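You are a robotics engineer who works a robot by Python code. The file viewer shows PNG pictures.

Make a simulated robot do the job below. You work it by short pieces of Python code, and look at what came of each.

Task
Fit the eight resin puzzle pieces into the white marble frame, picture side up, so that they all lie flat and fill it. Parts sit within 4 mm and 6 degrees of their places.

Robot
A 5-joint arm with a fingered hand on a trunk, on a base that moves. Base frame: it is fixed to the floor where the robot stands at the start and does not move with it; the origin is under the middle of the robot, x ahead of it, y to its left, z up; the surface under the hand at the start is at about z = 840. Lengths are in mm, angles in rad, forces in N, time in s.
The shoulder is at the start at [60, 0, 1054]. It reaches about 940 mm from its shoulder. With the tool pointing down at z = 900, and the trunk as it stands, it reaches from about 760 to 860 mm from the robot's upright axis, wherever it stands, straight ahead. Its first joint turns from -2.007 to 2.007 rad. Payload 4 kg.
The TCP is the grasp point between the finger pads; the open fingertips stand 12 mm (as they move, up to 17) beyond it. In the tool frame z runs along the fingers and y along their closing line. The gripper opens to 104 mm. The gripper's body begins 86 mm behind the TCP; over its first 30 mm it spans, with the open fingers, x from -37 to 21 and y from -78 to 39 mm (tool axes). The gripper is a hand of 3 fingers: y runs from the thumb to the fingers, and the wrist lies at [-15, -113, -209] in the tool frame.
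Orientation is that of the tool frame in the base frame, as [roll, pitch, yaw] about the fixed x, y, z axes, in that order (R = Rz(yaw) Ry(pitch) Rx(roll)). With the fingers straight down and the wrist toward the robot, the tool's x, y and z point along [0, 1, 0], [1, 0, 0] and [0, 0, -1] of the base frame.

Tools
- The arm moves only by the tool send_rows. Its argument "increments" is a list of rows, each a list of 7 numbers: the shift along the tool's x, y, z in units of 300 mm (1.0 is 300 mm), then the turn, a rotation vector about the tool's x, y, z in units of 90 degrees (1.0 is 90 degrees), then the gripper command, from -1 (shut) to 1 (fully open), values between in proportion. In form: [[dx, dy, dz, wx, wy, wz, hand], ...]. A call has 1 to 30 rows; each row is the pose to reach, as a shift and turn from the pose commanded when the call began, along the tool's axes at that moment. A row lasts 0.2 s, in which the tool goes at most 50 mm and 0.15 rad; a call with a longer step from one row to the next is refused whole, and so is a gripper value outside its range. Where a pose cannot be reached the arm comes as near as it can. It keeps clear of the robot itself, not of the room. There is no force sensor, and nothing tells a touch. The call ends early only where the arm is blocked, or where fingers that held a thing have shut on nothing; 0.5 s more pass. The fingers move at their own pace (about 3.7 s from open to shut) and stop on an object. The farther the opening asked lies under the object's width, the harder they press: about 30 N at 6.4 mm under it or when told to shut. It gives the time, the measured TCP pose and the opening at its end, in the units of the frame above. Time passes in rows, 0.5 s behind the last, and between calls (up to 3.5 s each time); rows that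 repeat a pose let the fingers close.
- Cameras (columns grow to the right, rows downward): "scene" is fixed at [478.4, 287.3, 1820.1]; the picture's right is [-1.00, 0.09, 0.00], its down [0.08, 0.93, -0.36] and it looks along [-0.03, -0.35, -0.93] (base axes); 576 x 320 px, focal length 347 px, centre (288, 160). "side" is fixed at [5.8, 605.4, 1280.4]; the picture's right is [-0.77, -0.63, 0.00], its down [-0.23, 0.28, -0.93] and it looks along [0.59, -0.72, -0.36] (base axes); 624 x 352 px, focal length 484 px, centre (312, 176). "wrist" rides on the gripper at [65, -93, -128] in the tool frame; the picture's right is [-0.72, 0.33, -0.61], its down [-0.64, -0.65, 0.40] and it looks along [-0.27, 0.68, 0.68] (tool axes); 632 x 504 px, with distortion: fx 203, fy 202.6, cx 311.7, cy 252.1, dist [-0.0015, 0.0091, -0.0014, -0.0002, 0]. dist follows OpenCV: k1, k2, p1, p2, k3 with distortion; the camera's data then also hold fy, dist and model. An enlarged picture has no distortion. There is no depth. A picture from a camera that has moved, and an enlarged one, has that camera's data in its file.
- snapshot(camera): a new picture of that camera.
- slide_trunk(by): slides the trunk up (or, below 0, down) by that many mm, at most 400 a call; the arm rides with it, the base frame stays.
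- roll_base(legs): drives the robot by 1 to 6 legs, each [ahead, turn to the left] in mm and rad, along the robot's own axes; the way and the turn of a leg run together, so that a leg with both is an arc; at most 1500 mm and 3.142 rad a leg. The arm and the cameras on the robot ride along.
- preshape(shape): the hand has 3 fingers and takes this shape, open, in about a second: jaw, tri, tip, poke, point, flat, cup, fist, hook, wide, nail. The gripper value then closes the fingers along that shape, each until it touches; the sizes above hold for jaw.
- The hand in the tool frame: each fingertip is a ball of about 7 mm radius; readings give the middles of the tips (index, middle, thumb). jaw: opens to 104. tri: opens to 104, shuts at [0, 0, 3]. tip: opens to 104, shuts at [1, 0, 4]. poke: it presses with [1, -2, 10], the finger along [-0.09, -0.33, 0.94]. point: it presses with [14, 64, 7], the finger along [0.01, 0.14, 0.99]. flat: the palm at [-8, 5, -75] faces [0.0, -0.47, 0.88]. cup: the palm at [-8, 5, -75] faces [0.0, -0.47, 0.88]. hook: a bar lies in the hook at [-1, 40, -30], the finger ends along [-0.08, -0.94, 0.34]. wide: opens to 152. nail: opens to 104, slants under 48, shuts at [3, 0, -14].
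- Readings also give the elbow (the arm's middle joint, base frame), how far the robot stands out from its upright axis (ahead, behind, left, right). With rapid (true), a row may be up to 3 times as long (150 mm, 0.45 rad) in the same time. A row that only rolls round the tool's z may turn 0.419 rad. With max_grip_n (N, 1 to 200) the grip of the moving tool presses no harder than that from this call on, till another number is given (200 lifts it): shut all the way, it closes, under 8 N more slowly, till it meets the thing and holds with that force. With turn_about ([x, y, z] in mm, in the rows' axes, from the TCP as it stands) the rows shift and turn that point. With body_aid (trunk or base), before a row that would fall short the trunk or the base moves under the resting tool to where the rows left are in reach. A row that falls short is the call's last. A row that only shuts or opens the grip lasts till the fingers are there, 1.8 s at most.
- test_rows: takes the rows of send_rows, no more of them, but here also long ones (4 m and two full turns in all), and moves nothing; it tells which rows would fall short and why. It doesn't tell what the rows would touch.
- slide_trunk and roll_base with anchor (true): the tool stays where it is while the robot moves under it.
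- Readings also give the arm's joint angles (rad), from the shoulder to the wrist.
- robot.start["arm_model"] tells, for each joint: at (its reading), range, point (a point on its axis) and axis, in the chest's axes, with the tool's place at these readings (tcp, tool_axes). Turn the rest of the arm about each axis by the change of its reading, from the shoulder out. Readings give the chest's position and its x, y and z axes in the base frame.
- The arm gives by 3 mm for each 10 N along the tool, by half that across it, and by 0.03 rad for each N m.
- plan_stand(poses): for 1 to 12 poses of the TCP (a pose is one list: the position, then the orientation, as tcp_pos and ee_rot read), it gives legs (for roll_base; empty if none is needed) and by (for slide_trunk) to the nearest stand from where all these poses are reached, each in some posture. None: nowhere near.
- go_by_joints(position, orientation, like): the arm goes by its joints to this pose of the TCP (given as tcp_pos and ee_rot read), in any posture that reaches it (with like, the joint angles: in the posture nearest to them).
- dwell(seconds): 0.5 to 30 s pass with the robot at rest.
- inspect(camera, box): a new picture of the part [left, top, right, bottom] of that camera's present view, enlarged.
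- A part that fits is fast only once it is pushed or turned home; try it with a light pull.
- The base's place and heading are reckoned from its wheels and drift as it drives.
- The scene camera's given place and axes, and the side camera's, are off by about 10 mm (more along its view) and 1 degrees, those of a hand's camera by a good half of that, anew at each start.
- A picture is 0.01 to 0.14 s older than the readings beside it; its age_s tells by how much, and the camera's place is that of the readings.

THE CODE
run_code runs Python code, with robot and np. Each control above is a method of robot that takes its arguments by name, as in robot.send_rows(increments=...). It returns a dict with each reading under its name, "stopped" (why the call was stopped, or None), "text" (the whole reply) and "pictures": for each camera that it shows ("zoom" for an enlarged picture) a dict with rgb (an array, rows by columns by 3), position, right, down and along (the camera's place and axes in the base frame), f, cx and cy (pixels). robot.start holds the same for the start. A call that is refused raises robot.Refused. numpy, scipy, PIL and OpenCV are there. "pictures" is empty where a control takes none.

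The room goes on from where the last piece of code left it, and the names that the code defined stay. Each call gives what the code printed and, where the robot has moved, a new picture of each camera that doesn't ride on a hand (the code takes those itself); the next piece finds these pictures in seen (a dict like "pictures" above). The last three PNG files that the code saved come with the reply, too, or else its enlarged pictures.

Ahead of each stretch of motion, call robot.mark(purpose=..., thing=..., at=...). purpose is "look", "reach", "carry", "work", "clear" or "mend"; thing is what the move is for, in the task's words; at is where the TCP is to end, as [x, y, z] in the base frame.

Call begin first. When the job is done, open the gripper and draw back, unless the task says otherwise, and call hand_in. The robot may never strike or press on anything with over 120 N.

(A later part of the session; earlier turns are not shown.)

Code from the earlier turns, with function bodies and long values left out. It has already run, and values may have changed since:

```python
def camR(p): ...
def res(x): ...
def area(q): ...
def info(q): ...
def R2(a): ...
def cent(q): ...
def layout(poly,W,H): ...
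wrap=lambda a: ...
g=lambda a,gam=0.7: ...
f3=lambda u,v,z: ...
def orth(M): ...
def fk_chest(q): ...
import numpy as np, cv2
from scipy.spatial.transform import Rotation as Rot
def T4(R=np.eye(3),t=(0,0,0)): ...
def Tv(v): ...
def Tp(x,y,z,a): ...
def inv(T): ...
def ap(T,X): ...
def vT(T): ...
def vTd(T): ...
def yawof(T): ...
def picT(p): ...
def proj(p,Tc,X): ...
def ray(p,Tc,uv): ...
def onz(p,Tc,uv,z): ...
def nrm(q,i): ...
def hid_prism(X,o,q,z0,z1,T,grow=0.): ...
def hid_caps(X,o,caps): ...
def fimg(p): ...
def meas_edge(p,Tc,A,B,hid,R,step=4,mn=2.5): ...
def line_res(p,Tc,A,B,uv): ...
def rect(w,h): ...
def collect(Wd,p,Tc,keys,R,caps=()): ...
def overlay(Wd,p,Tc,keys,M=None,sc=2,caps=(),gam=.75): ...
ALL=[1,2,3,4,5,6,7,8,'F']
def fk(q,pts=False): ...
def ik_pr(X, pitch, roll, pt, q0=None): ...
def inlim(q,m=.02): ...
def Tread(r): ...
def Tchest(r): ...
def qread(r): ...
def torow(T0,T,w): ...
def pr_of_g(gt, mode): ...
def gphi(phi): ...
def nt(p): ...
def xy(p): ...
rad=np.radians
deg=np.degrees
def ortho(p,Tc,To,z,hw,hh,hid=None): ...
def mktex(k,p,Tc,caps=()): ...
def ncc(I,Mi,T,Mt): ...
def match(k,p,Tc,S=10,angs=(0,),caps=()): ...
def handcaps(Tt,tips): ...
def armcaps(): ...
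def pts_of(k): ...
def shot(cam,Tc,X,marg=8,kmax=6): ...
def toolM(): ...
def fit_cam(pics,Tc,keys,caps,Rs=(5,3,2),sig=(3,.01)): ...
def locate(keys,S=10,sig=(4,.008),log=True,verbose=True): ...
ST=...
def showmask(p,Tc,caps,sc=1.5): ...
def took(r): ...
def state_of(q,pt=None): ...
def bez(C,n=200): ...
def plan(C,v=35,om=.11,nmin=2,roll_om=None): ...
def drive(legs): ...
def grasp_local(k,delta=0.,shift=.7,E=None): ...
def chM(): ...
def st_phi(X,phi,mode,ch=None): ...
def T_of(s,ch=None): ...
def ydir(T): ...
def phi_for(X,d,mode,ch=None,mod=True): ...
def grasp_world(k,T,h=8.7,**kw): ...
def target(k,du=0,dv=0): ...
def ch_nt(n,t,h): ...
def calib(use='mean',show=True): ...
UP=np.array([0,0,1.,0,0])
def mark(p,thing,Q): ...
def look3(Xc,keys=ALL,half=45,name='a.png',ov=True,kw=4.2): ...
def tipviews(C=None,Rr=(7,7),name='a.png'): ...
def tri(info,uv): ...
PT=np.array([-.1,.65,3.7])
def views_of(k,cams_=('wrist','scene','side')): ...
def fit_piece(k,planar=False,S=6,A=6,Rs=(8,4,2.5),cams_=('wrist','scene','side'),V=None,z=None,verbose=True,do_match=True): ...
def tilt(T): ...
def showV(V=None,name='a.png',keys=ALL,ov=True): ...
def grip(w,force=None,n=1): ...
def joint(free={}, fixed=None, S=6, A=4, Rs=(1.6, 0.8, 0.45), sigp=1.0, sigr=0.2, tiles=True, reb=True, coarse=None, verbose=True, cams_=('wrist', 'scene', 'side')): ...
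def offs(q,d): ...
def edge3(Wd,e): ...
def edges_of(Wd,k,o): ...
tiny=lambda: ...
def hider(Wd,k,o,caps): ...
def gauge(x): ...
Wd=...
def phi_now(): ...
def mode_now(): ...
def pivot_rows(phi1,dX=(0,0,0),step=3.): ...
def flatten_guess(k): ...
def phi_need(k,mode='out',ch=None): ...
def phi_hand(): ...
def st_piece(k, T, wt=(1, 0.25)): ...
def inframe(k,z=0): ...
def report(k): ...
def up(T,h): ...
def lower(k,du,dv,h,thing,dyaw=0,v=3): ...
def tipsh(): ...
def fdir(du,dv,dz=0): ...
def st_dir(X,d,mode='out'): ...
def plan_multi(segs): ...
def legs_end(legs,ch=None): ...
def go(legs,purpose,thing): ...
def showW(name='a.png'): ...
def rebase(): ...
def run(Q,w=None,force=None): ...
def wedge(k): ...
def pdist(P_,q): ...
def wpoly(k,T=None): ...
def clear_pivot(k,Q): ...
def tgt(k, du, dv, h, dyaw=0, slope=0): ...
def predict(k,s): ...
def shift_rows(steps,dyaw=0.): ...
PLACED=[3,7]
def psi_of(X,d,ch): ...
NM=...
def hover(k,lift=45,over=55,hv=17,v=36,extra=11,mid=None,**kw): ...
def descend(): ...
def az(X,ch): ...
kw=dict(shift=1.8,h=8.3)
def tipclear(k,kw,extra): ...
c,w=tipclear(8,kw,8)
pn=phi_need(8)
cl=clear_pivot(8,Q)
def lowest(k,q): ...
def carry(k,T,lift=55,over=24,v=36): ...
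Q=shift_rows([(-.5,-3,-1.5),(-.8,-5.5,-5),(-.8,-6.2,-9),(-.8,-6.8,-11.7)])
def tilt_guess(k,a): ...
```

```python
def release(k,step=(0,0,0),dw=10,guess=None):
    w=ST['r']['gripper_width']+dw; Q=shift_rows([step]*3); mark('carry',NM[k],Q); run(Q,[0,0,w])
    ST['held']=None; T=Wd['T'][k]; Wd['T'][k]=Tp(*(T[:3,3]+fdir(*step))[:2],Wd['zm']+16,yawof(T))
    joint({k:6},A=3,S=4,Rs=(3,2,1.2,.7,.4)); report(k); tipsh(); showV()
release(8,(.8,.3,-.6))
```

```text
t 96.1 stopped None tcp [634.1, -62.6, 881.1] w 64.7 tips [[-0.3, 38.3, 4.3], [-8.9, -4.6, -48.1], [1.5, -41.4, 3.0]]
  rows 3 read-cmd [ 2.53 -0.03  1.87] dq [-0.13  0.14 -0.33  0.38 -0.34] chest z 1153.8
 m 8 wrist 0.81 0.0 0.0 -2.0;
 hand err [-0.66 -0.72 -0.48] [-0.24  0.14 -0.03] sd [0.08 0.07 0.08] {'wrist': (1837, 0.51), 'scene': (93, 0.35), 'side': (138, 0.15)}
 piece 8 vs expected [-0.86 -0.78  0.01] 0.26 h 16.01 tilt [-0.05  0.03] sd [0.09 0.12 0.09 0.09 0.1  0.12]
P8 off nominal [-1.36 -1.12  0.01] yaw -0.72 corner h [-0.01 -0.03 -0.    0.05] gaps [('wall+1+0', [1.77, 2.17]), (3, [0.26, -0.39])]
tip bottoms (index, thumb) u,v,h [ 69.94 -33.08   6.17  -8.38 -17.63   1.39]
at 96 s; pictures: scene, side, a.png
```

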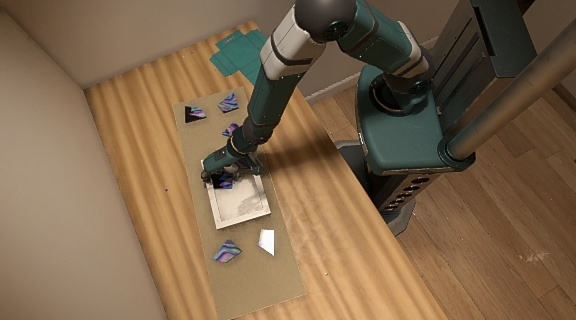

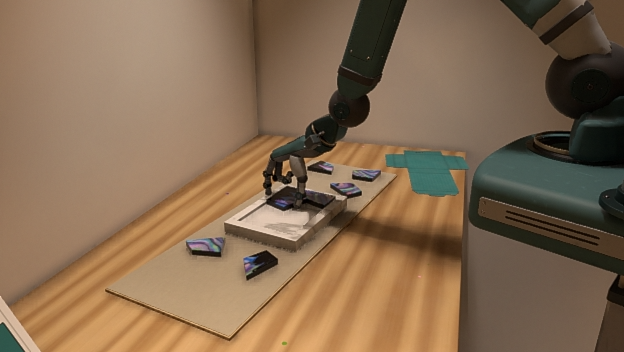

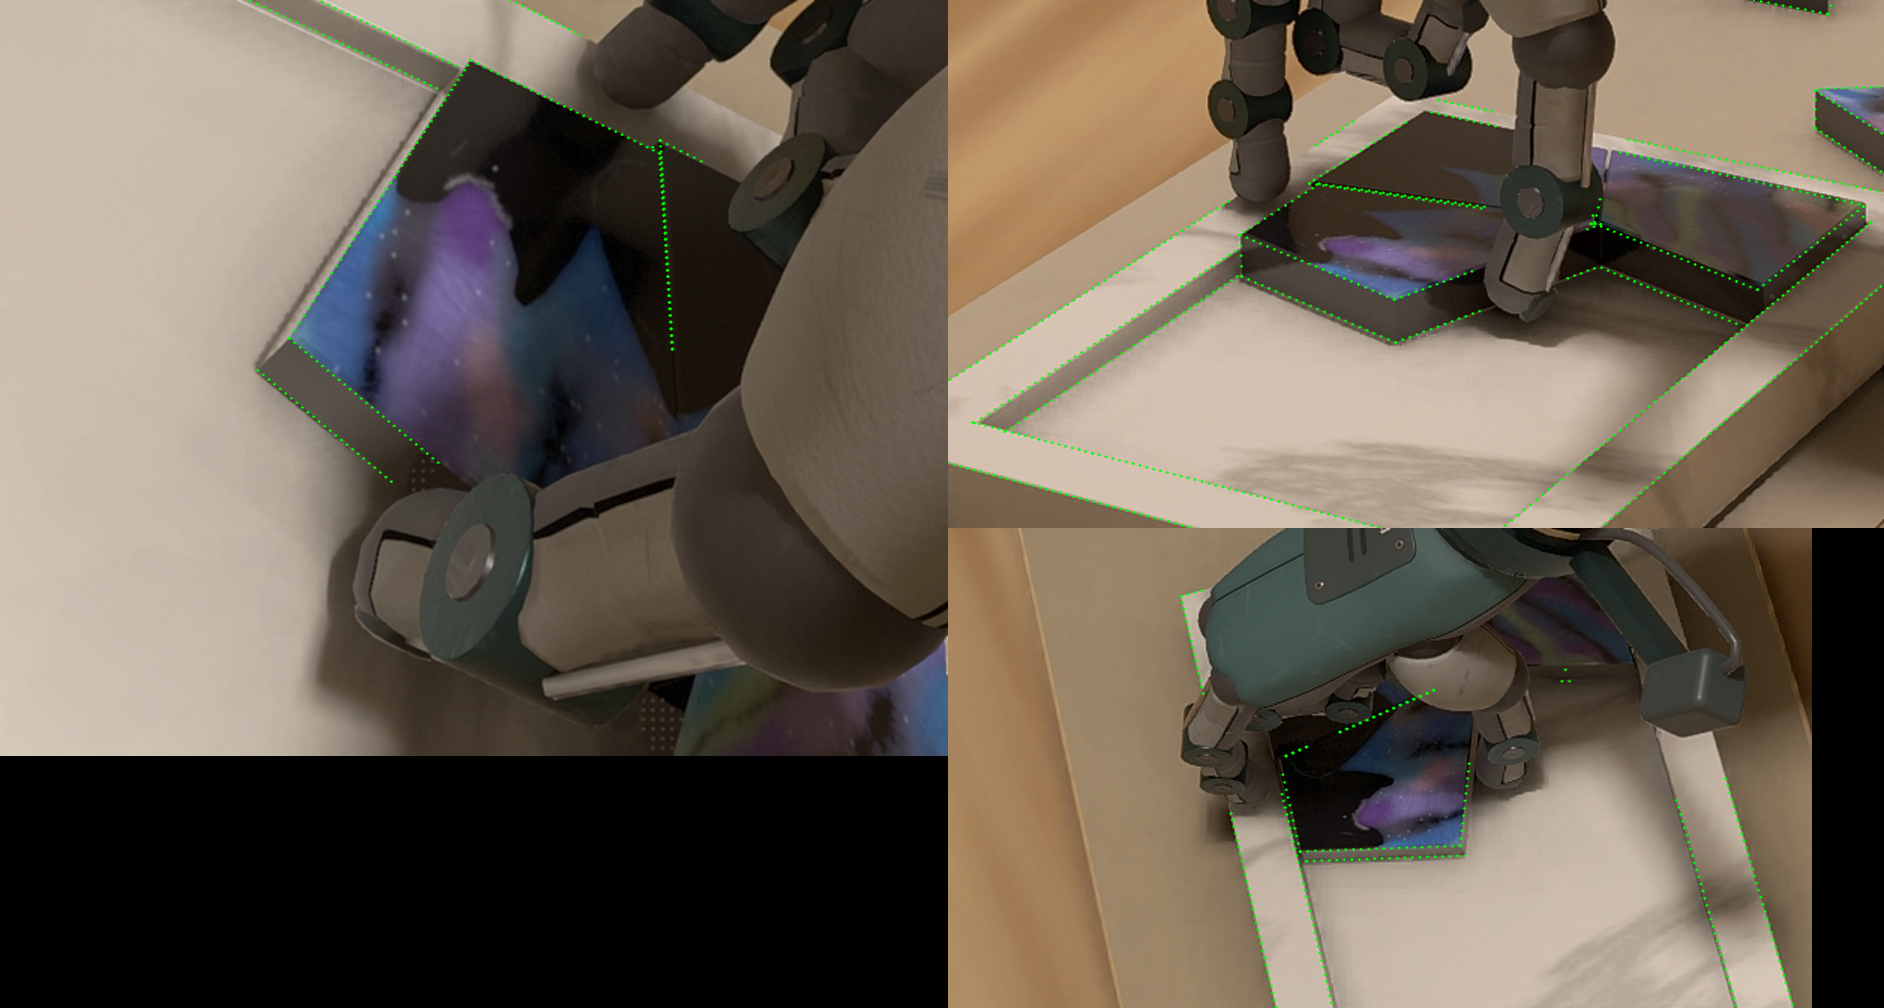

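```python
def tipgap(k,which):
    t=np.array(ST['r']['fingertips'][which]); t[0]=0; return float(pdist(ap(toolM(),t)[:2],wpoly(k))[0]-(8 if which==2 else 6.7))
gp=tipgap(8,2)/np.cos(rad(19)); print(gp)
Q=shift_rows([(gp*.6,0,1.3),(gp+1.2,0,1.5),(gp+2.7,0,1.5)])
mark('work',NM[8]+', pressed to the wall',Q); run(Q)
Wd['T'][8]=Tp(*fdir(1.6,.3),0)@Tp(*Wd['T'][8][:2,3],Wd['zm']+16,yawof(Wd['T'][8]))
joint({8:3},S=2,A=1); report(8); PLACED=[3,7,8]
back=lambda du,dv:np.r_[chM()[:3,:3].T@fdir(du,dv),0,0]
s0=state_of(ST['q'])
hover(2,lift=0,mid=[s0+back(-5,2)+UP*45,s0+back(-5,2)+UP*60],over=60,shift=2.2,h=8.2,v=36,extra=10)
joint({2:3},S=6,A=2,sigp=2,Rs=(3,2,1.2,.7,.4)); showV()
```

```text
2.395171811143267
t 97.2 stopped None tcp [638.5, -61.1, 882.3] w 64.9 tips [[-0.3, 38.3, 4.3], [-8.7, -3.7, -46.0], [1.2, -40.6, 2.5]]
  rows 3 read-cmd [1.93 0.48 1.57] dq [-0.09 -0.09 -0.44  0.66 -0.46] chest z 1153.8
 m 8 wrist 0.81 0.5 -0.5 -1.0;
 hand err [0.38 0.38 0.4 ] [-0.25 -0.02 -0.  ] sd [0.07 0.07 0.1 ] {'wrist': (1733, 0.24), 'scene': (99, 0.34), 'side': (146, 0.13)}
 piece 8 vs expected [ 0.08 -0.21  0.  ] 0.29 h 16.00 tilt [0. 0.] sd [0.07 0.09 0.12]
P8 off nominal [ 0.27 -1.04  0.  ] yaw -0.43 corner h [0. 0. 0. 0.] gaps [('wall+1+0', [0.21, 0.46]), (3, [0.24, -0.76])]
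phi 33.4 w 59.6 margin 9.3
[40, 58, 68, 71, 72, 72, 71, 69, 67, 64, 61, 56, 50, 42, 34, 25]
t 100.8 stopped None tcp [608.0, -325.9, 878.1] w 68.7 tips [[0.3, 42.3, 3.6], [-8.7, -3.7, -46.0], [0.1, -42.2, 2.8]]
  rows 16 read-cmd [ 2.04 -0.04  1.71] dq [-0.18 -0.12 -0.28  0.4  -0.54] chest z 1153.8
 m 2 wrist 0.36 -1.5 1.5 -1.0;
 hand err [-0.58 -0.05  1.39] [-0.34 -0.05  0.28] sd [0.08 0.13 0.09] {'wrist': (973, 0.19), 'scene': (23, 0.08), 'side': (131, 0.3)}
 piece 2 vs expected [-0.03 -0.08  0.  ] 0.02 h 0.00 tilt [0. 0.] sd [0.1  0.14 0.12]
at 101 s; pictures: scene, side, a.png
```

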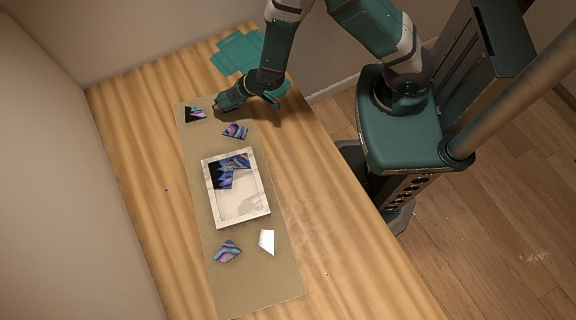

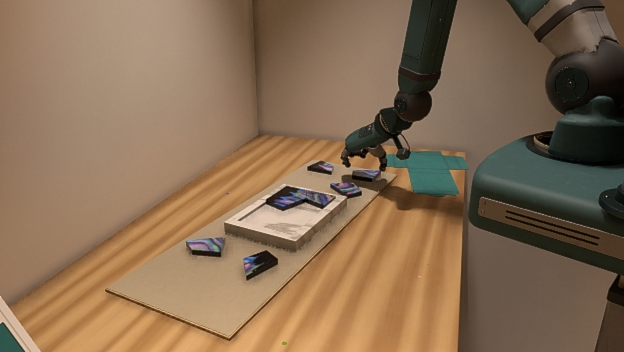

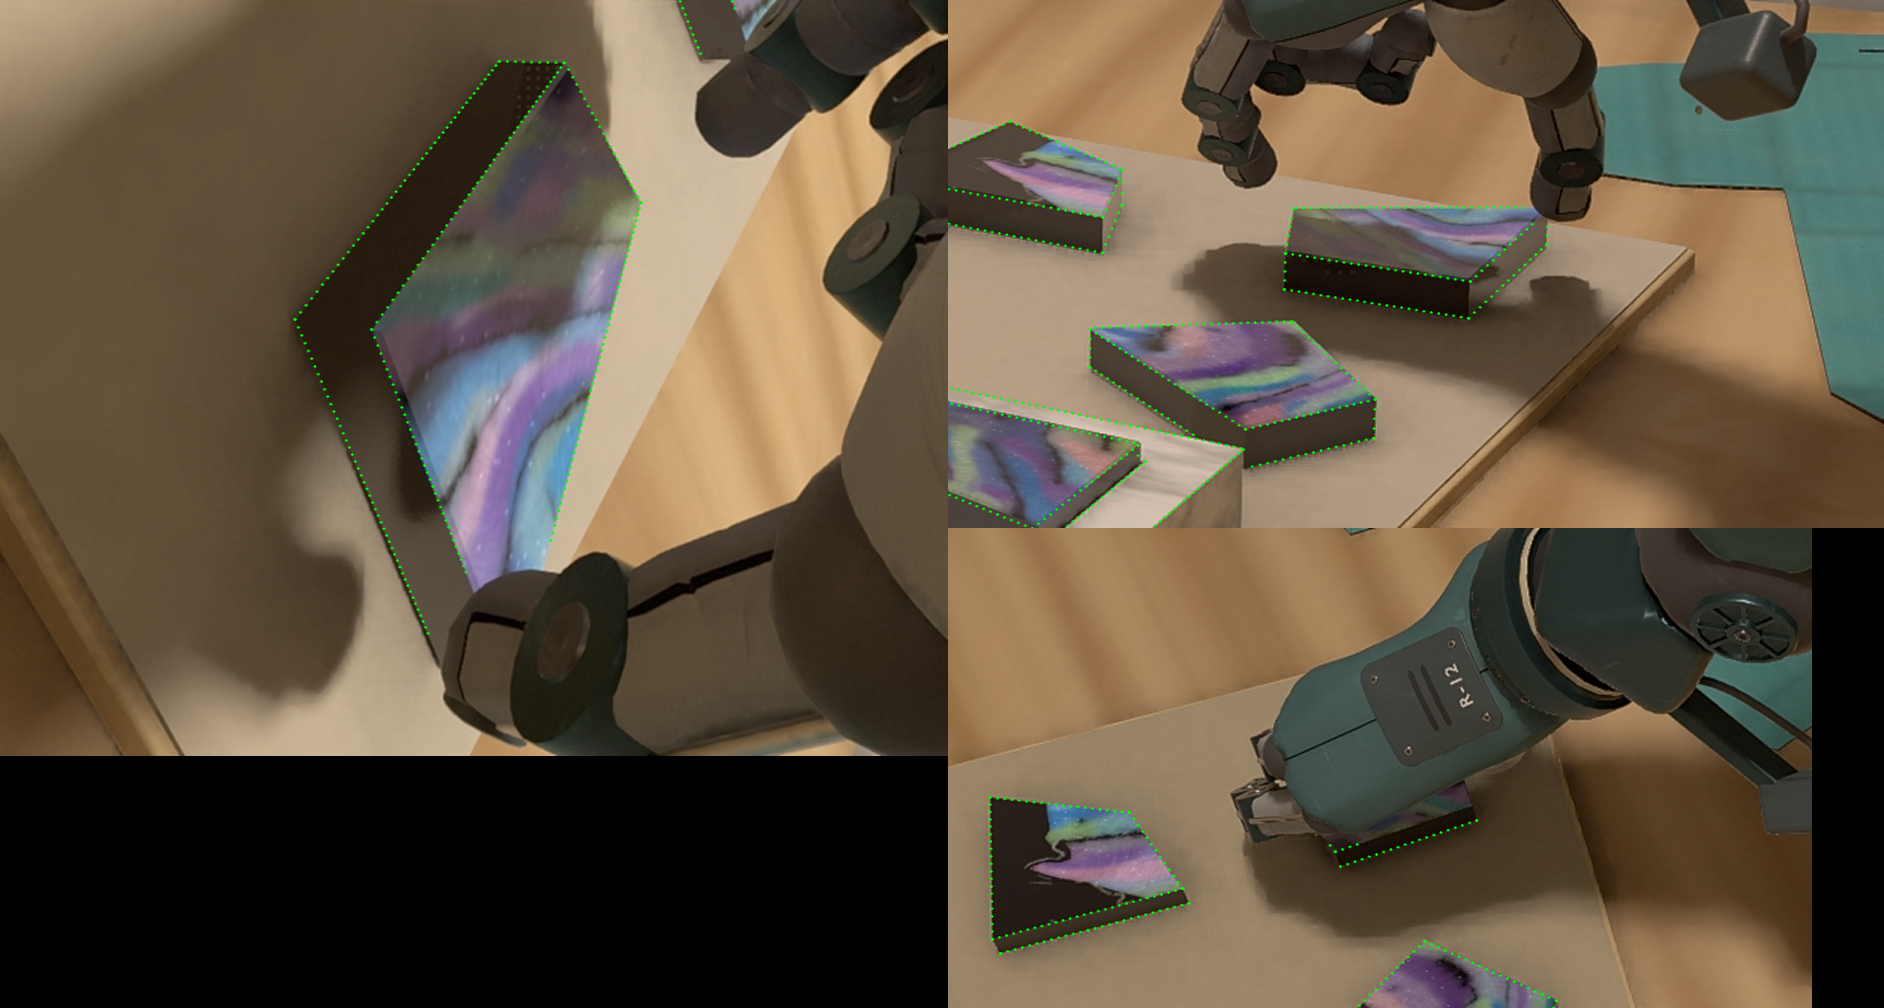

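```python
joint({8:3,7:3,3:3},S=2,A=1,cams_=('scene','side'),reb=False,verbose=False); [report(k) for k in PLACED]
def sm(x,a=0,b=1): x=np.clip((x-a)/(b-a),0,1); return x*x*(3-2*x)
def flip_rows(s0,s1,q,H=75,n=30,lead=0,tail=0):
    m=n-lead-tail; sp=np.minimum(1,np.minimum(np.arange(1,m+1),np.arange(m,0,-1))/3.5); u=np.r_[np.zeros(lead),np.cumsum(sp)/sp.sum(),np.ones(tail)]; Q=[]; zt=min(s0[2],s1[2])+H
    for i,a in enumerate(u):
        t=(i+1)/n; s=s0+(s1-s0)*a; s[:2]=s0[:2]+(s1[:2]-s0[:2])*sm(t,.08,.97)
        s[2]=s0[2]+(zt-s0[2])*(1-(1-min(1,t/.33))**2)+(s1[2]-zt)*sm(t,.6,1)
        q2=ik_pr(s[:3],s[3],s[4],PT,q); assert inlim(q2),deg(q2); dv=vT(inv(fk(q))@fk(q2)); assert np.linalg.norm(dv[3:])<.149,np.linalg.norm(dv[3:]); q=q2; Q.append(q)
    return Q
Xg,d,w,mg=grasp_world(2,Wd['T'][2],**ST['gr'][1]); Xp,dp,_,_=grasp_world(2,up(target(2,0,4),20),shift=0)
pn=phi_for(Xp,dp,'in'); sa=st_phi(Xg,pn-rad(8.5),'out'); sb=st_phi(Xp,pn,'in'); qa=ik_pr(sa[:3],sa[3],sa[4],PT); print(deg(pn),deg(sa[3:]),deg(sb[3:]))
Q=flip_rows(sa,sb,qa)
for q in Q[::2]:
    T=chM()@fk(q); gt=-T[2,:3]; print(nt(ap(T,PT)).round(),round(ap(T,PT)[2]-Wd['zm']),'phi %.0f ytilt %.0f'%(deg(np.arctan2(gt[0],gt[2])),deg(np.arcsin(gt[1]))),end=' | ')
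print(robot.test_rows(increments=[torow(fk(ST['q']),fk(q),70) for q in [qa]+Q[1:]])['text']); tiny()
```

```text
m 8 scene 0.94 0.0 0.5 1.0; m 7 scene 1.0 1.5 0.0 1.0; m 3 scene 1.0 -0.5 -0.5 1.0;P3 off nominal [ 0.19 -0.44  0.  ] yaw -0.15 corner h [0. 0. 0. 0.] gaps [('wall+1+0', [0.32, 0.48]), ('wall+0-1', [0.16, 0.19]), (7, [0.98, 0.89]), (8, [0.03, 0.29])]
P7 off nominal [ 0.24 -0.49  0.  ] yaw -0.11 corner h [0. 0. 0. 0.] gaps [('wall-1+0', [0.76, 0.92]), ('wall+0-1', [0.02, 0.14]), (3, [0.89, 0.97])]
P8 off nominal [ 0.38 -1.19  0.  ] yaw -0.09 corner h [0. 0. 0. 0.] gaps [('wall+1+0', [0.2, 0.26]), (3, [0.29, 0.03])]
-14.681399749118587 [137.24  35.44] [ 219.43 -156.47]
Traceback (most recent call last):
  File "code62", line 13, in <module>
    Q=flip_rows(sa,sb,qa)
  File "code62", line 9, in flip_rows
    q2=ik_pr(s[:3],s[3],s[4],PT,q); assert inlim(q2),deg(q2); dv=vT(inv(fk(q))@fk(q2)); assert np.linalg.norm(dv[3:])<.149,np.linalg.norm(dv[3:]); q=q2; Q.append(q)
                                                                                               ^^^^^^^^^^^^^^^^^^^^^^^^^^^
AssertionError: 0.1496311252351325
at 101 s; pictures: 647_zoom.png, 648_zoom.png, 649_zoom.png
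```

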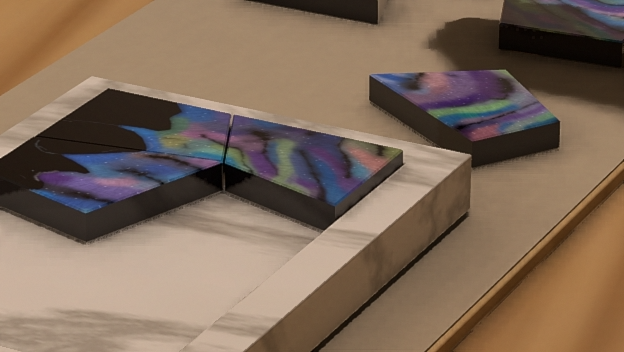

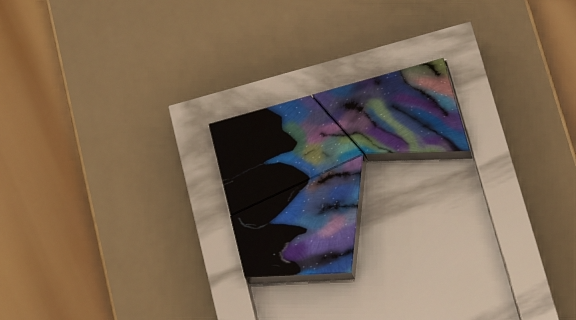

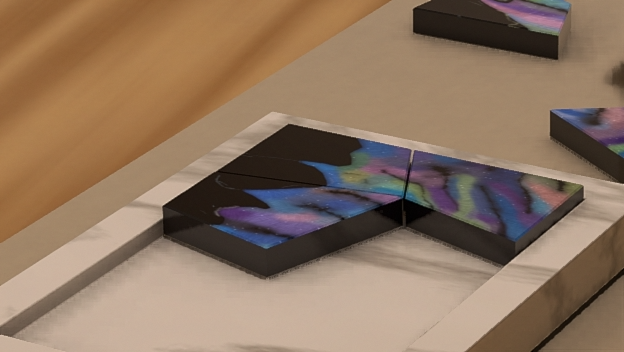

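```python
sa=st_phi(Xg+[0,0,10],pn,'out'); qa=ik_pr(sa[:3],sa[3],sa[4],PT)
Q=flip_rows(sa,sb,qa,H=65)
for q in Q[1::2]:
    T=chM()@fk(q); gt=-T[2,:3]; print(nt(ap(T,PT)).round(),round(ap(T,PT)[2]-Wd['zm']),'phi %.0f ytilt %.0f'%(deg(np.arctan2(gt[0],gt[2])),deg(np.arcsin(gt[1]))),end=' | ')
print(robot.test_rows(increments=[torow(fk(ST['q']),fk(q),70) for q in [qa]+Q[1:]])['text']); tiny()
```

```text
Traceback (most recent call last):
  File "code63", line 3, in <module>
    Q=flip_rows(sa,sb,qa,H=65)
  File "code62", line 9, in flip_rows
    q2=ik_pr(s[:3],s[3],s[4],PT,q); assert inlim(q2),deg(q2); dv=vT(inv(fk(q))@fk(q2)); assert np.linalg.norm(dv[3:])<.149,np.linalg.norm(dv[3:]); q=q2; Q.append(q)
                                                                                               ^^^^^^^^^^^^^^^^^^^^^^^^^^^
AssertionError: 0.14927673207960643
at 101 s; pictures: none, as the robot has not moved
```

```python
def flip_rows(s0,s1,q,H=65,n=30):
    sp=np.minimum(1,np.minimum(np.arange(1,n+1),np.arange(n,0,-1))/3.); u=np.cumsum(sp)/sp.sum(); Q=[]; zt=min(s0[2],s1[2])+H
    for i,a in enumerate(u):
        t=(i+1)/n; s=s0+(s1-s0)*a
        s[2]=s0[2]+(zt-s0[2])*(1-(1-min(1,t/.33))**2)+(s1[2]-zt)*sm(t,.62,1)
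        q2=ik_pr(s[:3],s[3],s[4],PT,q); assert inlim(q2),deg(q2); dv=vT(inv(fk(q))@fk(q2)); assert np.linalg.norm(dv[3:])<.149,np.linalg.norm(dv[3:]); q=q2; Q.append(q)
    return Q
Q=flip_rows(sa,sb,qa,H=65)
for q in Q[1::2]:
    T=chM()@fk(q); gt=-T[2,:3]; print(nt(ap(T,PT)).round(),round(ap(T,PT)[2]-Wd['zm']),'phi %.0f ytilt %.0f'%(deg(np.arctan2(gt[0],gt[2])),deg(np.arcsin(gt[1]))),end=' | ')
print(robot.test_rows(increments=[torow(fk(ST['q']),fk(q),70) for q in [qa]+Q[1:]])['text']); tiny()
```

```text
Traceback (most recent call last):
  File "code64", line 9, in <module>
    Q=flip_rows(sa,sb,qa,H=65)
  File "code64", line 7, in flip_rows
    q2=ik_pr(s[:3],s[3],s[4],PT,q); assert inlim(q2),deg(q2); dv=vT(inv(fk(q))@fk(q2)); assert np.linalg.norm(dv[3:])<.149,np.linalg.norm(dv[3:]); q=q2; Q.append(q)
                                                                                               ^^^^^^^^^^^^^^^^^^^^^^^^^^^
AssertionError: 0.14942693095666568
at 101 s; pictures: none, as the robot has not moved
```

```python
so=st_phi(Xg,pn-rad(8.5),'out'); sa=so+(sb-so)*.1; sa[:2]=so[:2]; sa[2]=so[2]+22; qa=ik_pr(sa[:3],sa[3],sa[4],PT)
Q=flip_rows(sa,sb,qa,H=52)
for q in Q[1::2]:
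    T=chM()@fk(q); gt=-T[2,:3]; print(nt(ap(T,PT)).round(),round(ap(T,PT)[2]-Wd['zm']),'phi %.0f ytilt %.0f'%(deg(np.arctan2(gt[0],gt[2])),deg(np.arcsin(gt[1]))),end=' | ')
print(robot.test_rows(increments=[torow(fk(ST['q']),fk(q),70) for q in [qa]+Q[1:]])['text']); tiny()
```

```text
[ 444. -518.] 49 phi -5 ytilt 5 | [ 448. -500.] 64 phi 1 ytilt 10 | [ 453. -482.] 74 phi 5 ytilt 16 | [ 457. -463.] 80 phi 8 ytilt 22 | [ 462. -445.] 82 phi 8 ytilt 28 | [ 466. -427.] 82 phi 5 ytilt 33 | [ 471. -408.] 82 phi 0 ytilt 37 | [ 475. -390.] 82 phi -6 ytilt 38 | [ 480. -372.] 82 phi -13 ytilt 37 | [ 485. -353.] 81 phi -18 ytilt 33 | [ 489. -335.] 74 phi -22 ytilt 27 | [ 494. -317.] 65 phi -22 ytilt 20 | [ 498. -298.] 55 phi -21 ytilt 12 | [ 503. -280.] 48 phi -17 ytilt 4 | [ 505. -271.] 45 phi -15 ytilt -0 | would fall short: row 1 (row 1: the arm can't take that pose from this posture; short by 4.0 mm and 0.942 rad; another posture of the arm reaches the last pose; with body_aid the robot looks for a place from which the rows are in reach)
fingertips at the last pose, as now bent (base frame): [[532.0, -67.0, 892.0], [577.0, -44.0, 939.0], [616.0, -64.0, 893.0]]
at 101 s; pictures: scene, side, a.png
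```

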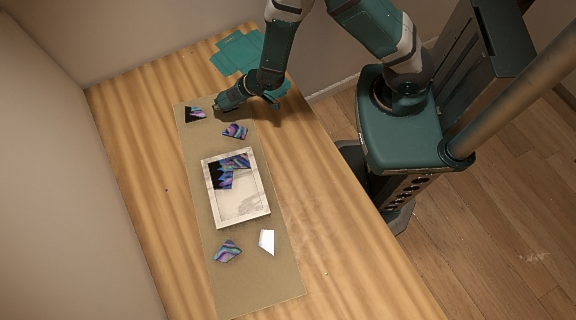

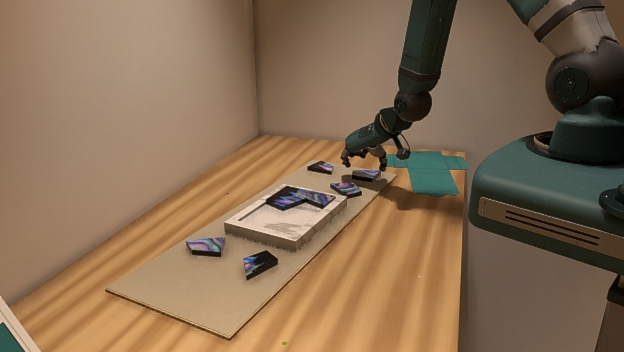

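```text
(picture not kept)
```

```python
Qp=pivot_rows(rad(-10),step=4)
print(len(Qp),robot.test_rows(increments=[torow(fk(ST['q']),fk(q),70) for q in Qp+[qa]+Q[1::2]])['text']); tiny()
```

```text
12 every row is in reach
fingertips at the last pose, as now bent (base frame): [[532.0, -67.0, 892.0], [577.0, -44.0, 939.0], [616.0, -64.0, 893.0]]
at 101 s; pictures: scene, side, a.png
```

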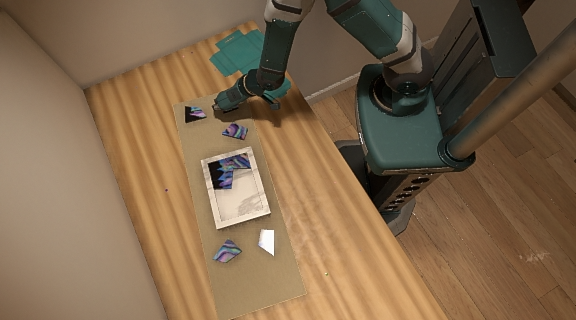

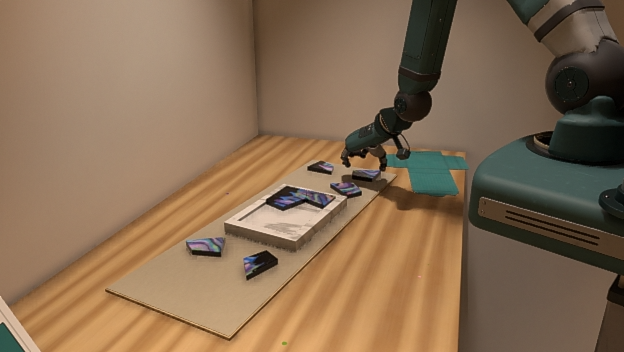

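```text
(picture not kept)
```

```python
print(tipclear(2,ST['gr'][1],10))
descend()
r=grip(0,5); ST['held']=2; ST['G']=inv(toolM())@Wd['T'][2]
pn=phi_need(2,'in'); Q=pivot_rows(pn-rad(9),[0,0,8.2-(ap(toolM(),PT)[2]-Wd['zm'])],step=4); cl=clear_pivot(2,Q); print(deg(pn),cl); assert min(cl.values())>3
mark('carry',NM[2]+', turned on the mat',Q); run(Q)
flatten_guess(2); joint({2:6},A=5,S=6); wedge(2); print('need',deg(phi_need(2,'in')),'have',deg(phi_hand())); showV()
```

```text
(np.float64(29.011230776553063), np.float64(59.580403568799866))
t 102.1 stopped None tcp [609.7, -326.2, 859.3] w 68.7 tips [[0.3, 42.3, 3.6], [-8.7, -3.7, -46.0], [0.1, -42.2, 2.8]]
  rows 5 read-cmd [ 3.18 -0.3   1.28] dq [-0.2  -0.16 -0.25  0.39 -0.28] chest z 1153.8

 hand err [ 0.04 -0.19  0.29] [-0.13 -0.16 -0.18] sd [0.08 0.16 0.09] {'wrist': (768, 0.23), 'scene': (0, 0.0), 'side': (117, 0.25)}
 piece 2 vs expected [0.02 0.04 0.  ] -0.09 h 0.00 tilt [0. 0.] sd [0.13 0.16 0.17]
contact line toward wide end of COM 2.42 height 8.49 along -0.06 off bisector -0.1
t 103.4 stopped None tcp [609.7, -326.2, 859.5] w 55.9 tips [[-0.5, 34.2, 4.1], [-9.3, -4.8, -52.2], [0.1, -37.2, 3.0]]
  rows 1 read-cmd [ 3.18 -0.3   1.48] dq [-0.2  -0.16 -0.25  0.39 -0.28] chest z 1153.8
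-14.437476344446132 {1: 38.2, 4: 33.6}
t 107.0 stopped None tcp [609.2, -329.6, 861.3] w 54.4 tips [[0.2, 33.4, 3.7], [-9.0, -2.5, -57.4], [1.6, -36.2, 2.8]]
  rows 16 read-cmd [ 2.76 -1.55  3.19] dq [-0.21 -0.37 -0.24  0.25 -0.59] chest z 1153.8
 m 2 wrist 0.93 -0.5 -2.0 1.0;
 hand err [0.41 0.43 0.69] [-0.18 -0.22 -0.01] sd [0.08 0.04 0.16] {'wrist': (813, 0.21), 'scene': (59, 0.29), 'side': (83, 0.49)}
 piece 2 vs expected [-1.81  0.28  0.92] 0.94 h 0.63 tilt [1.89 0.8 ] sd [0.18 0.08 0.13 0.15 0.16 0.1 ]
 pinch in piece [3.89 2.43 8.31] phi in hand -21.59
contact line toward wide end of COM 0.47 height 8.31 along 1.21 off bisector -1.0
need -15.092002427085006 have -21.590660688328317
at 107 s; pictures: scene, side, a.png
```

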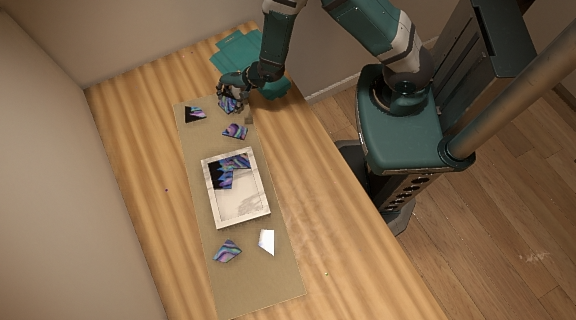

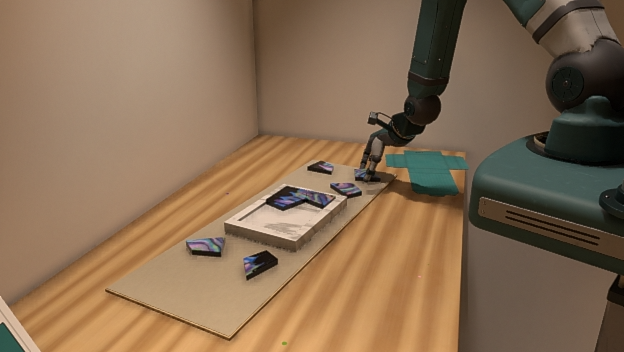

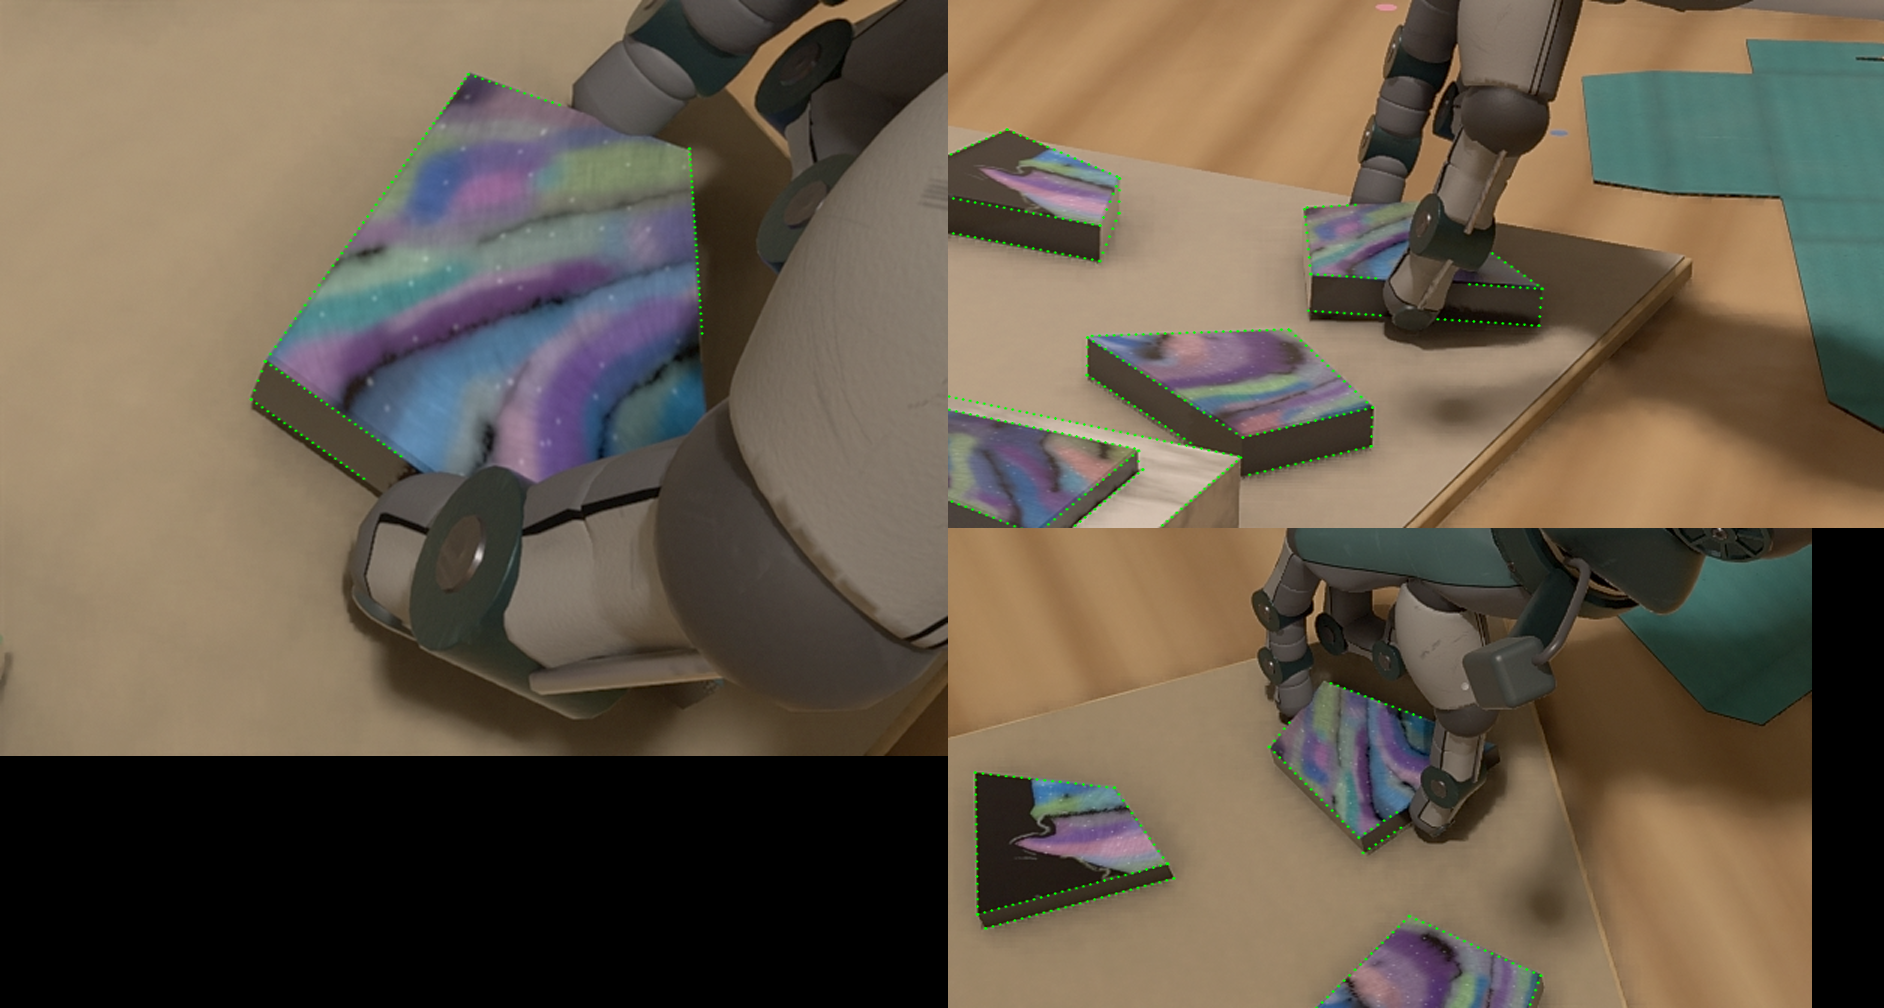

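```python
def lift_flip(k):
    pn=phi_need(k,'in'); sb=st_phi(ap(up(target(k),20)@inv(ST['G']),PT),pn,'in'); so=state_of(ST['q'])
    sa=so+(sb-so)*.11; sa[:2]=so[:2]; sa[2]=so[2]+22
    Q=plan([so+UP*10,sa],v=20,om=.13); mark('carry',NM[k],Q); run(Q)
    tilt_guess(k,7); joint({k:6},A=3,S=4,Rs=(3,2,1.2,.7,.4)); wedge(k); print('need',deg(phi_need(k,'in')),'have',deg(phi_hand())); showV()
lift_flip(2)
```

```text
t 108.7 stopped None tcp [610.5, -328.2, 882.8] w 53.7 tips [[-0.9, 33.6, 4.8], [-9.0, -2.5, -57.4], [1.3, -37.4, 2.3]]
  rows 6 read-cmd [ 3.15 -0.42  2.41] dq [-0.23 -0.15 -0.21 -0.07 -0.2 ] chest z 1153.8
 m 2 wrist 0.43 -1.0 0.0 1.0;
 hand err [-0.42  0.27 -0.1 ] [-0.05 -0.16 -0.07] sd [0.09 0.07 0.16] {'wrist': (692, 0.19), 'scene': (59, 0.39), 'side': (110, 0.23)}
 piece 2 vs expected [-0.56  0.03 -1.1 ] -0.47 h 22.07 tilt [-5.9  4.6] sd [0.16 0.07 0.11 0.1  0.1  0.11]
 pinch in piece [3.77 2.7  9.28] phi in hand -14.09
contact line toward wide end of COM 0.18 height 9.28 along 1.19 off bisector -0.6
need -14.569488268943514 have -14.085917616992353
at 109 s; pictures: scene, side, a.png
```

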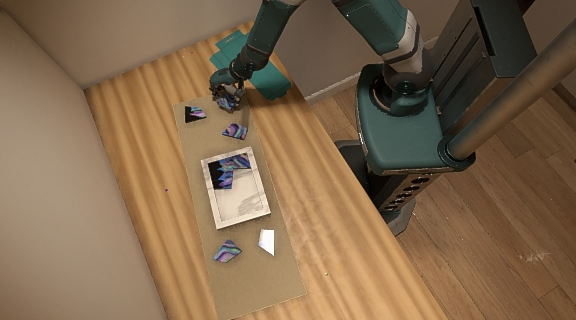

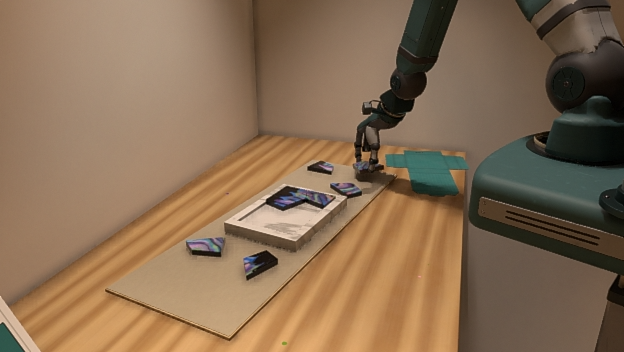

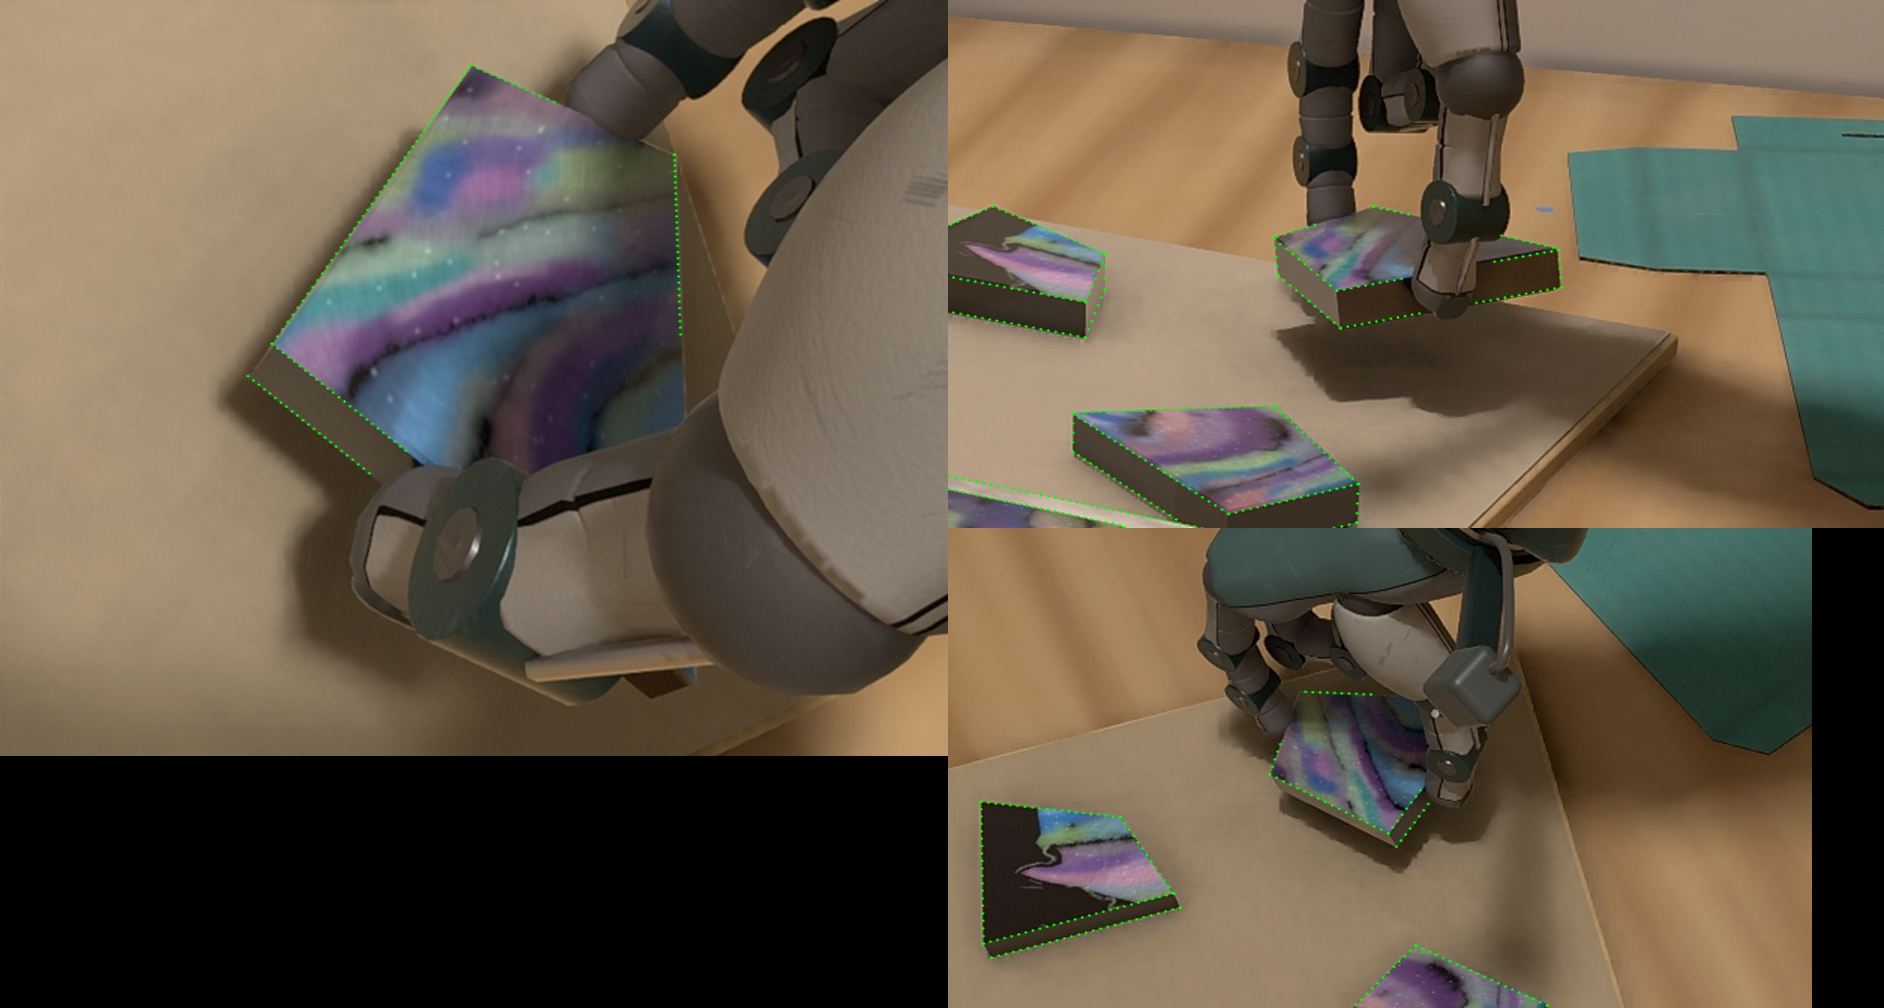

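```python
ST['r']['fingertips']=[[0,33.6,4.0],[-9,-2.5,-57],[0,-36.5,2.8]]
joint({2:6},S=0,Rs=(.7,.4)); wedge(2)
TI=tipviews(Rr=(6.7,8)); print(ap(inv(ST['G']),ST['r']['fingertips']))
```

```text
hand err [-0.02  0.03 -0.03] [-0.08 -0.19 -0.02] sd [0.09 0.08 0.17] {'wrist': (697, 0.23), 'scene': (59, 0.32), 'side': (108, 0.22)}
 piece 2 vs expected [-0.04  0.08  0.02] -0.04 h 22.09 tilt [-5.88  4.63] sd [0.17 0.08 0.1  0.1  0.09 0.11]
 pinch in piece [3.81 2.7  9.23] phi in hand -14.05
contact line toward wide end of COM 0.19 height 9.23 along 1.23 off bisector -0.6
[[ 34.44  14.87   9.44]
 [  8.62 -20.51  65.9 ]
 [-30.75 -10.95   9.58]]
at 109 s; pictures: a.png
```

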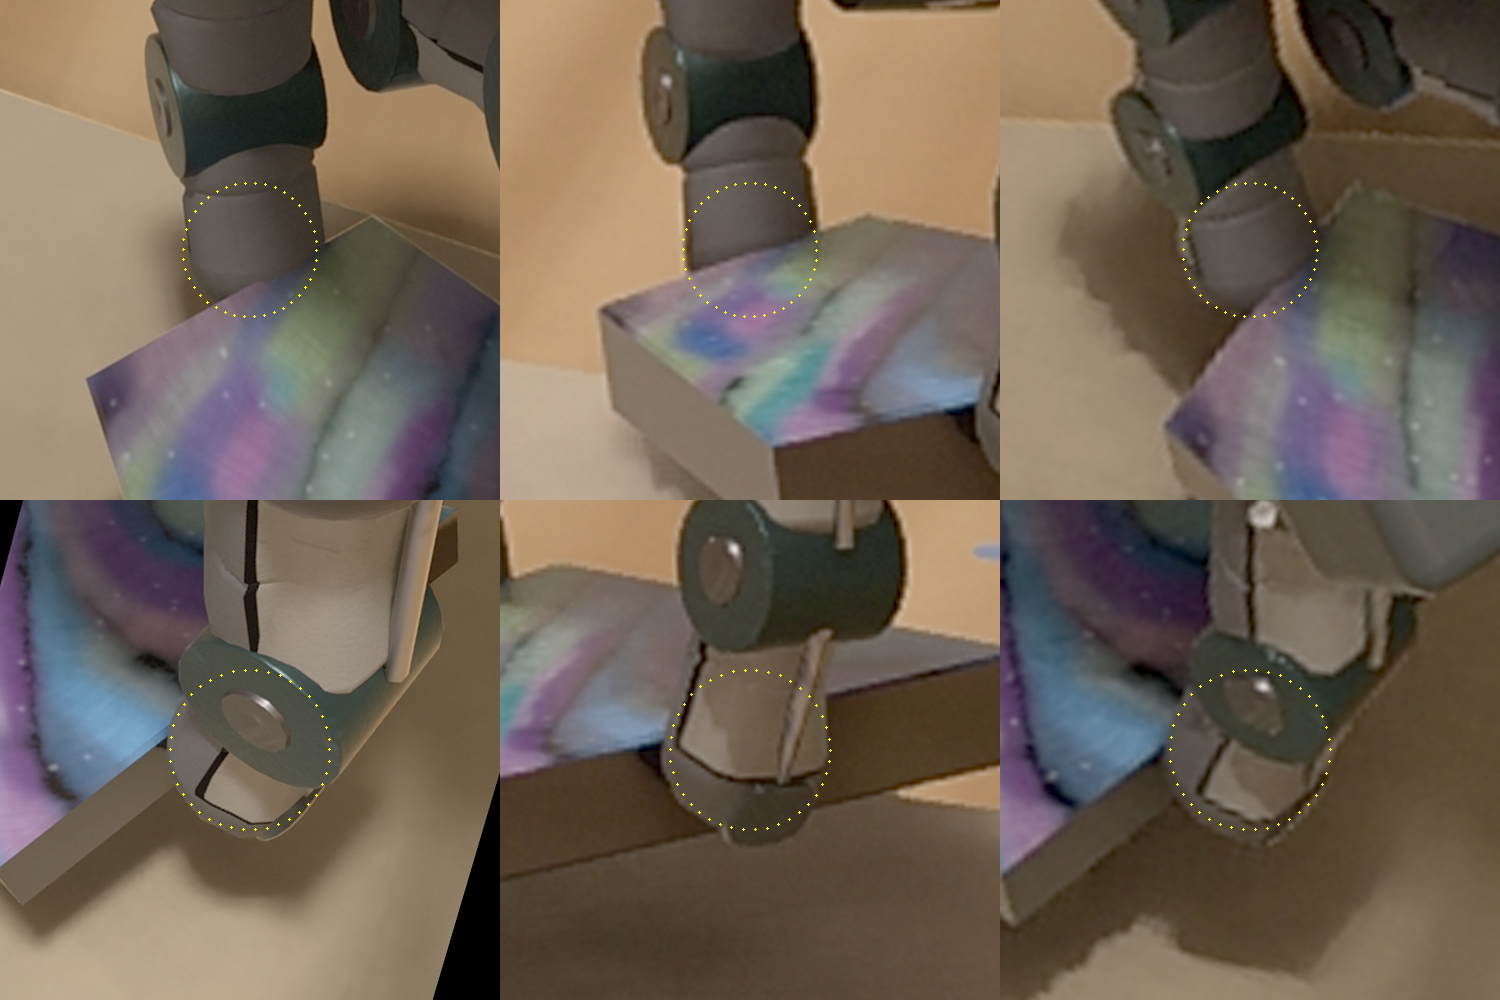

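```python
def do_flip(k,T,H):
    ST['pmode']='in'; ST['offR']=np.eye(4); s1=st_piece(k,T,wt=(1,.05)); predict(k,s1); s0=state_of(ST['q']); Q=flip_rows(s0,s1,ST['q'],H=H)
    print([(round(lowest(k,q)),round(float(ap(inv(Wd['T']['F'])@chM()@fk(q),PT)[1]))) for q in Q]); print(deg(Q[-1]))
    t=robot.test_rows(increments=[torow(fk(ST['q']),fk(q),0) for q in Q])['text']; print(t); assert t.startswith('every row')
    assert min(lowest(k,q) for q in Q[4:-3])>33
    mark('carry',NM[k],Q); run(Q)
    joint({k:6},A=4,S=5,Rs=(5,3,2,1.2,.7,.4),sigp=3,sigr=.4); wedge(k); report(k); tipsh(); showV()
do_flip(2,tgt(2,.3,2.5,18,slope=3.5),50)
```

```text
P2 off nominal [ 0.3   2.48 18.  ] yaw 0.02 corner h [19.95 19.26 16.21 15.93] gaps [('wall-1+0', [1.03, 0.9]), (7, [3.75, 3.78]), (8, [2.38, 2.11])]
tip bottoms (index, thumb) u,v,h [-65.26 -12.02  18.33   2.53 -23.66  21.14]
[(26, -277), (34, -271), (39, -262), (44, -252), (48, -243), (51, -233), (53, -224), (54, -215), (55, -205), (55, -196), (54, -187), (54, -177), (54, -168), (54, -158), (55, -149), (56, -140), (56, -130), (55, -121), (55, -111), (54, -102), (52, -93), (49, -83), (46, -74), (42, -65), (39, -55), (36, -46), (34, -36), (33, -27), (32, -21), (32, -18)]
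[ -22.95   52.7    84.12   79.9  -156.26]
would fall short: row 25, 26, 27, 28, 29, 30 (row 25: the arm can't take that pose from this posture; short by 12.0 mm and 6.126 rad; another posture of the arm reaches the last pose; with body_aid the robot looks for a place from which the rows are in reach)
fingertips at the last pose, as now bent (base frame): [[539.0, -68.0, 888.0], [571.0, -44.0, 946.0], [609.0, -68.0, 892.0]]
Traceback (most recent call last):
  File "code70", line 9, in <module>
    do_flip(2,tgt(2,.3,2.5,18,slope=3.5),50)
    ~~~~~~~^^^^^^^^^^^^^^^^^^^^^^^^^^^^^^^^^
  File "code70", line 5, in do_flip
    t=robot.test_rows(increments=[torow(fk(ST['q']),fk(q),0) for q in Q])['text']; print(t); assert t.startswith('every row')
                                                                                                    ~~~~~~~~~~~~^^^^^^^^^^^^^
AssertionError
at 109 s; pictures: scene, side
```

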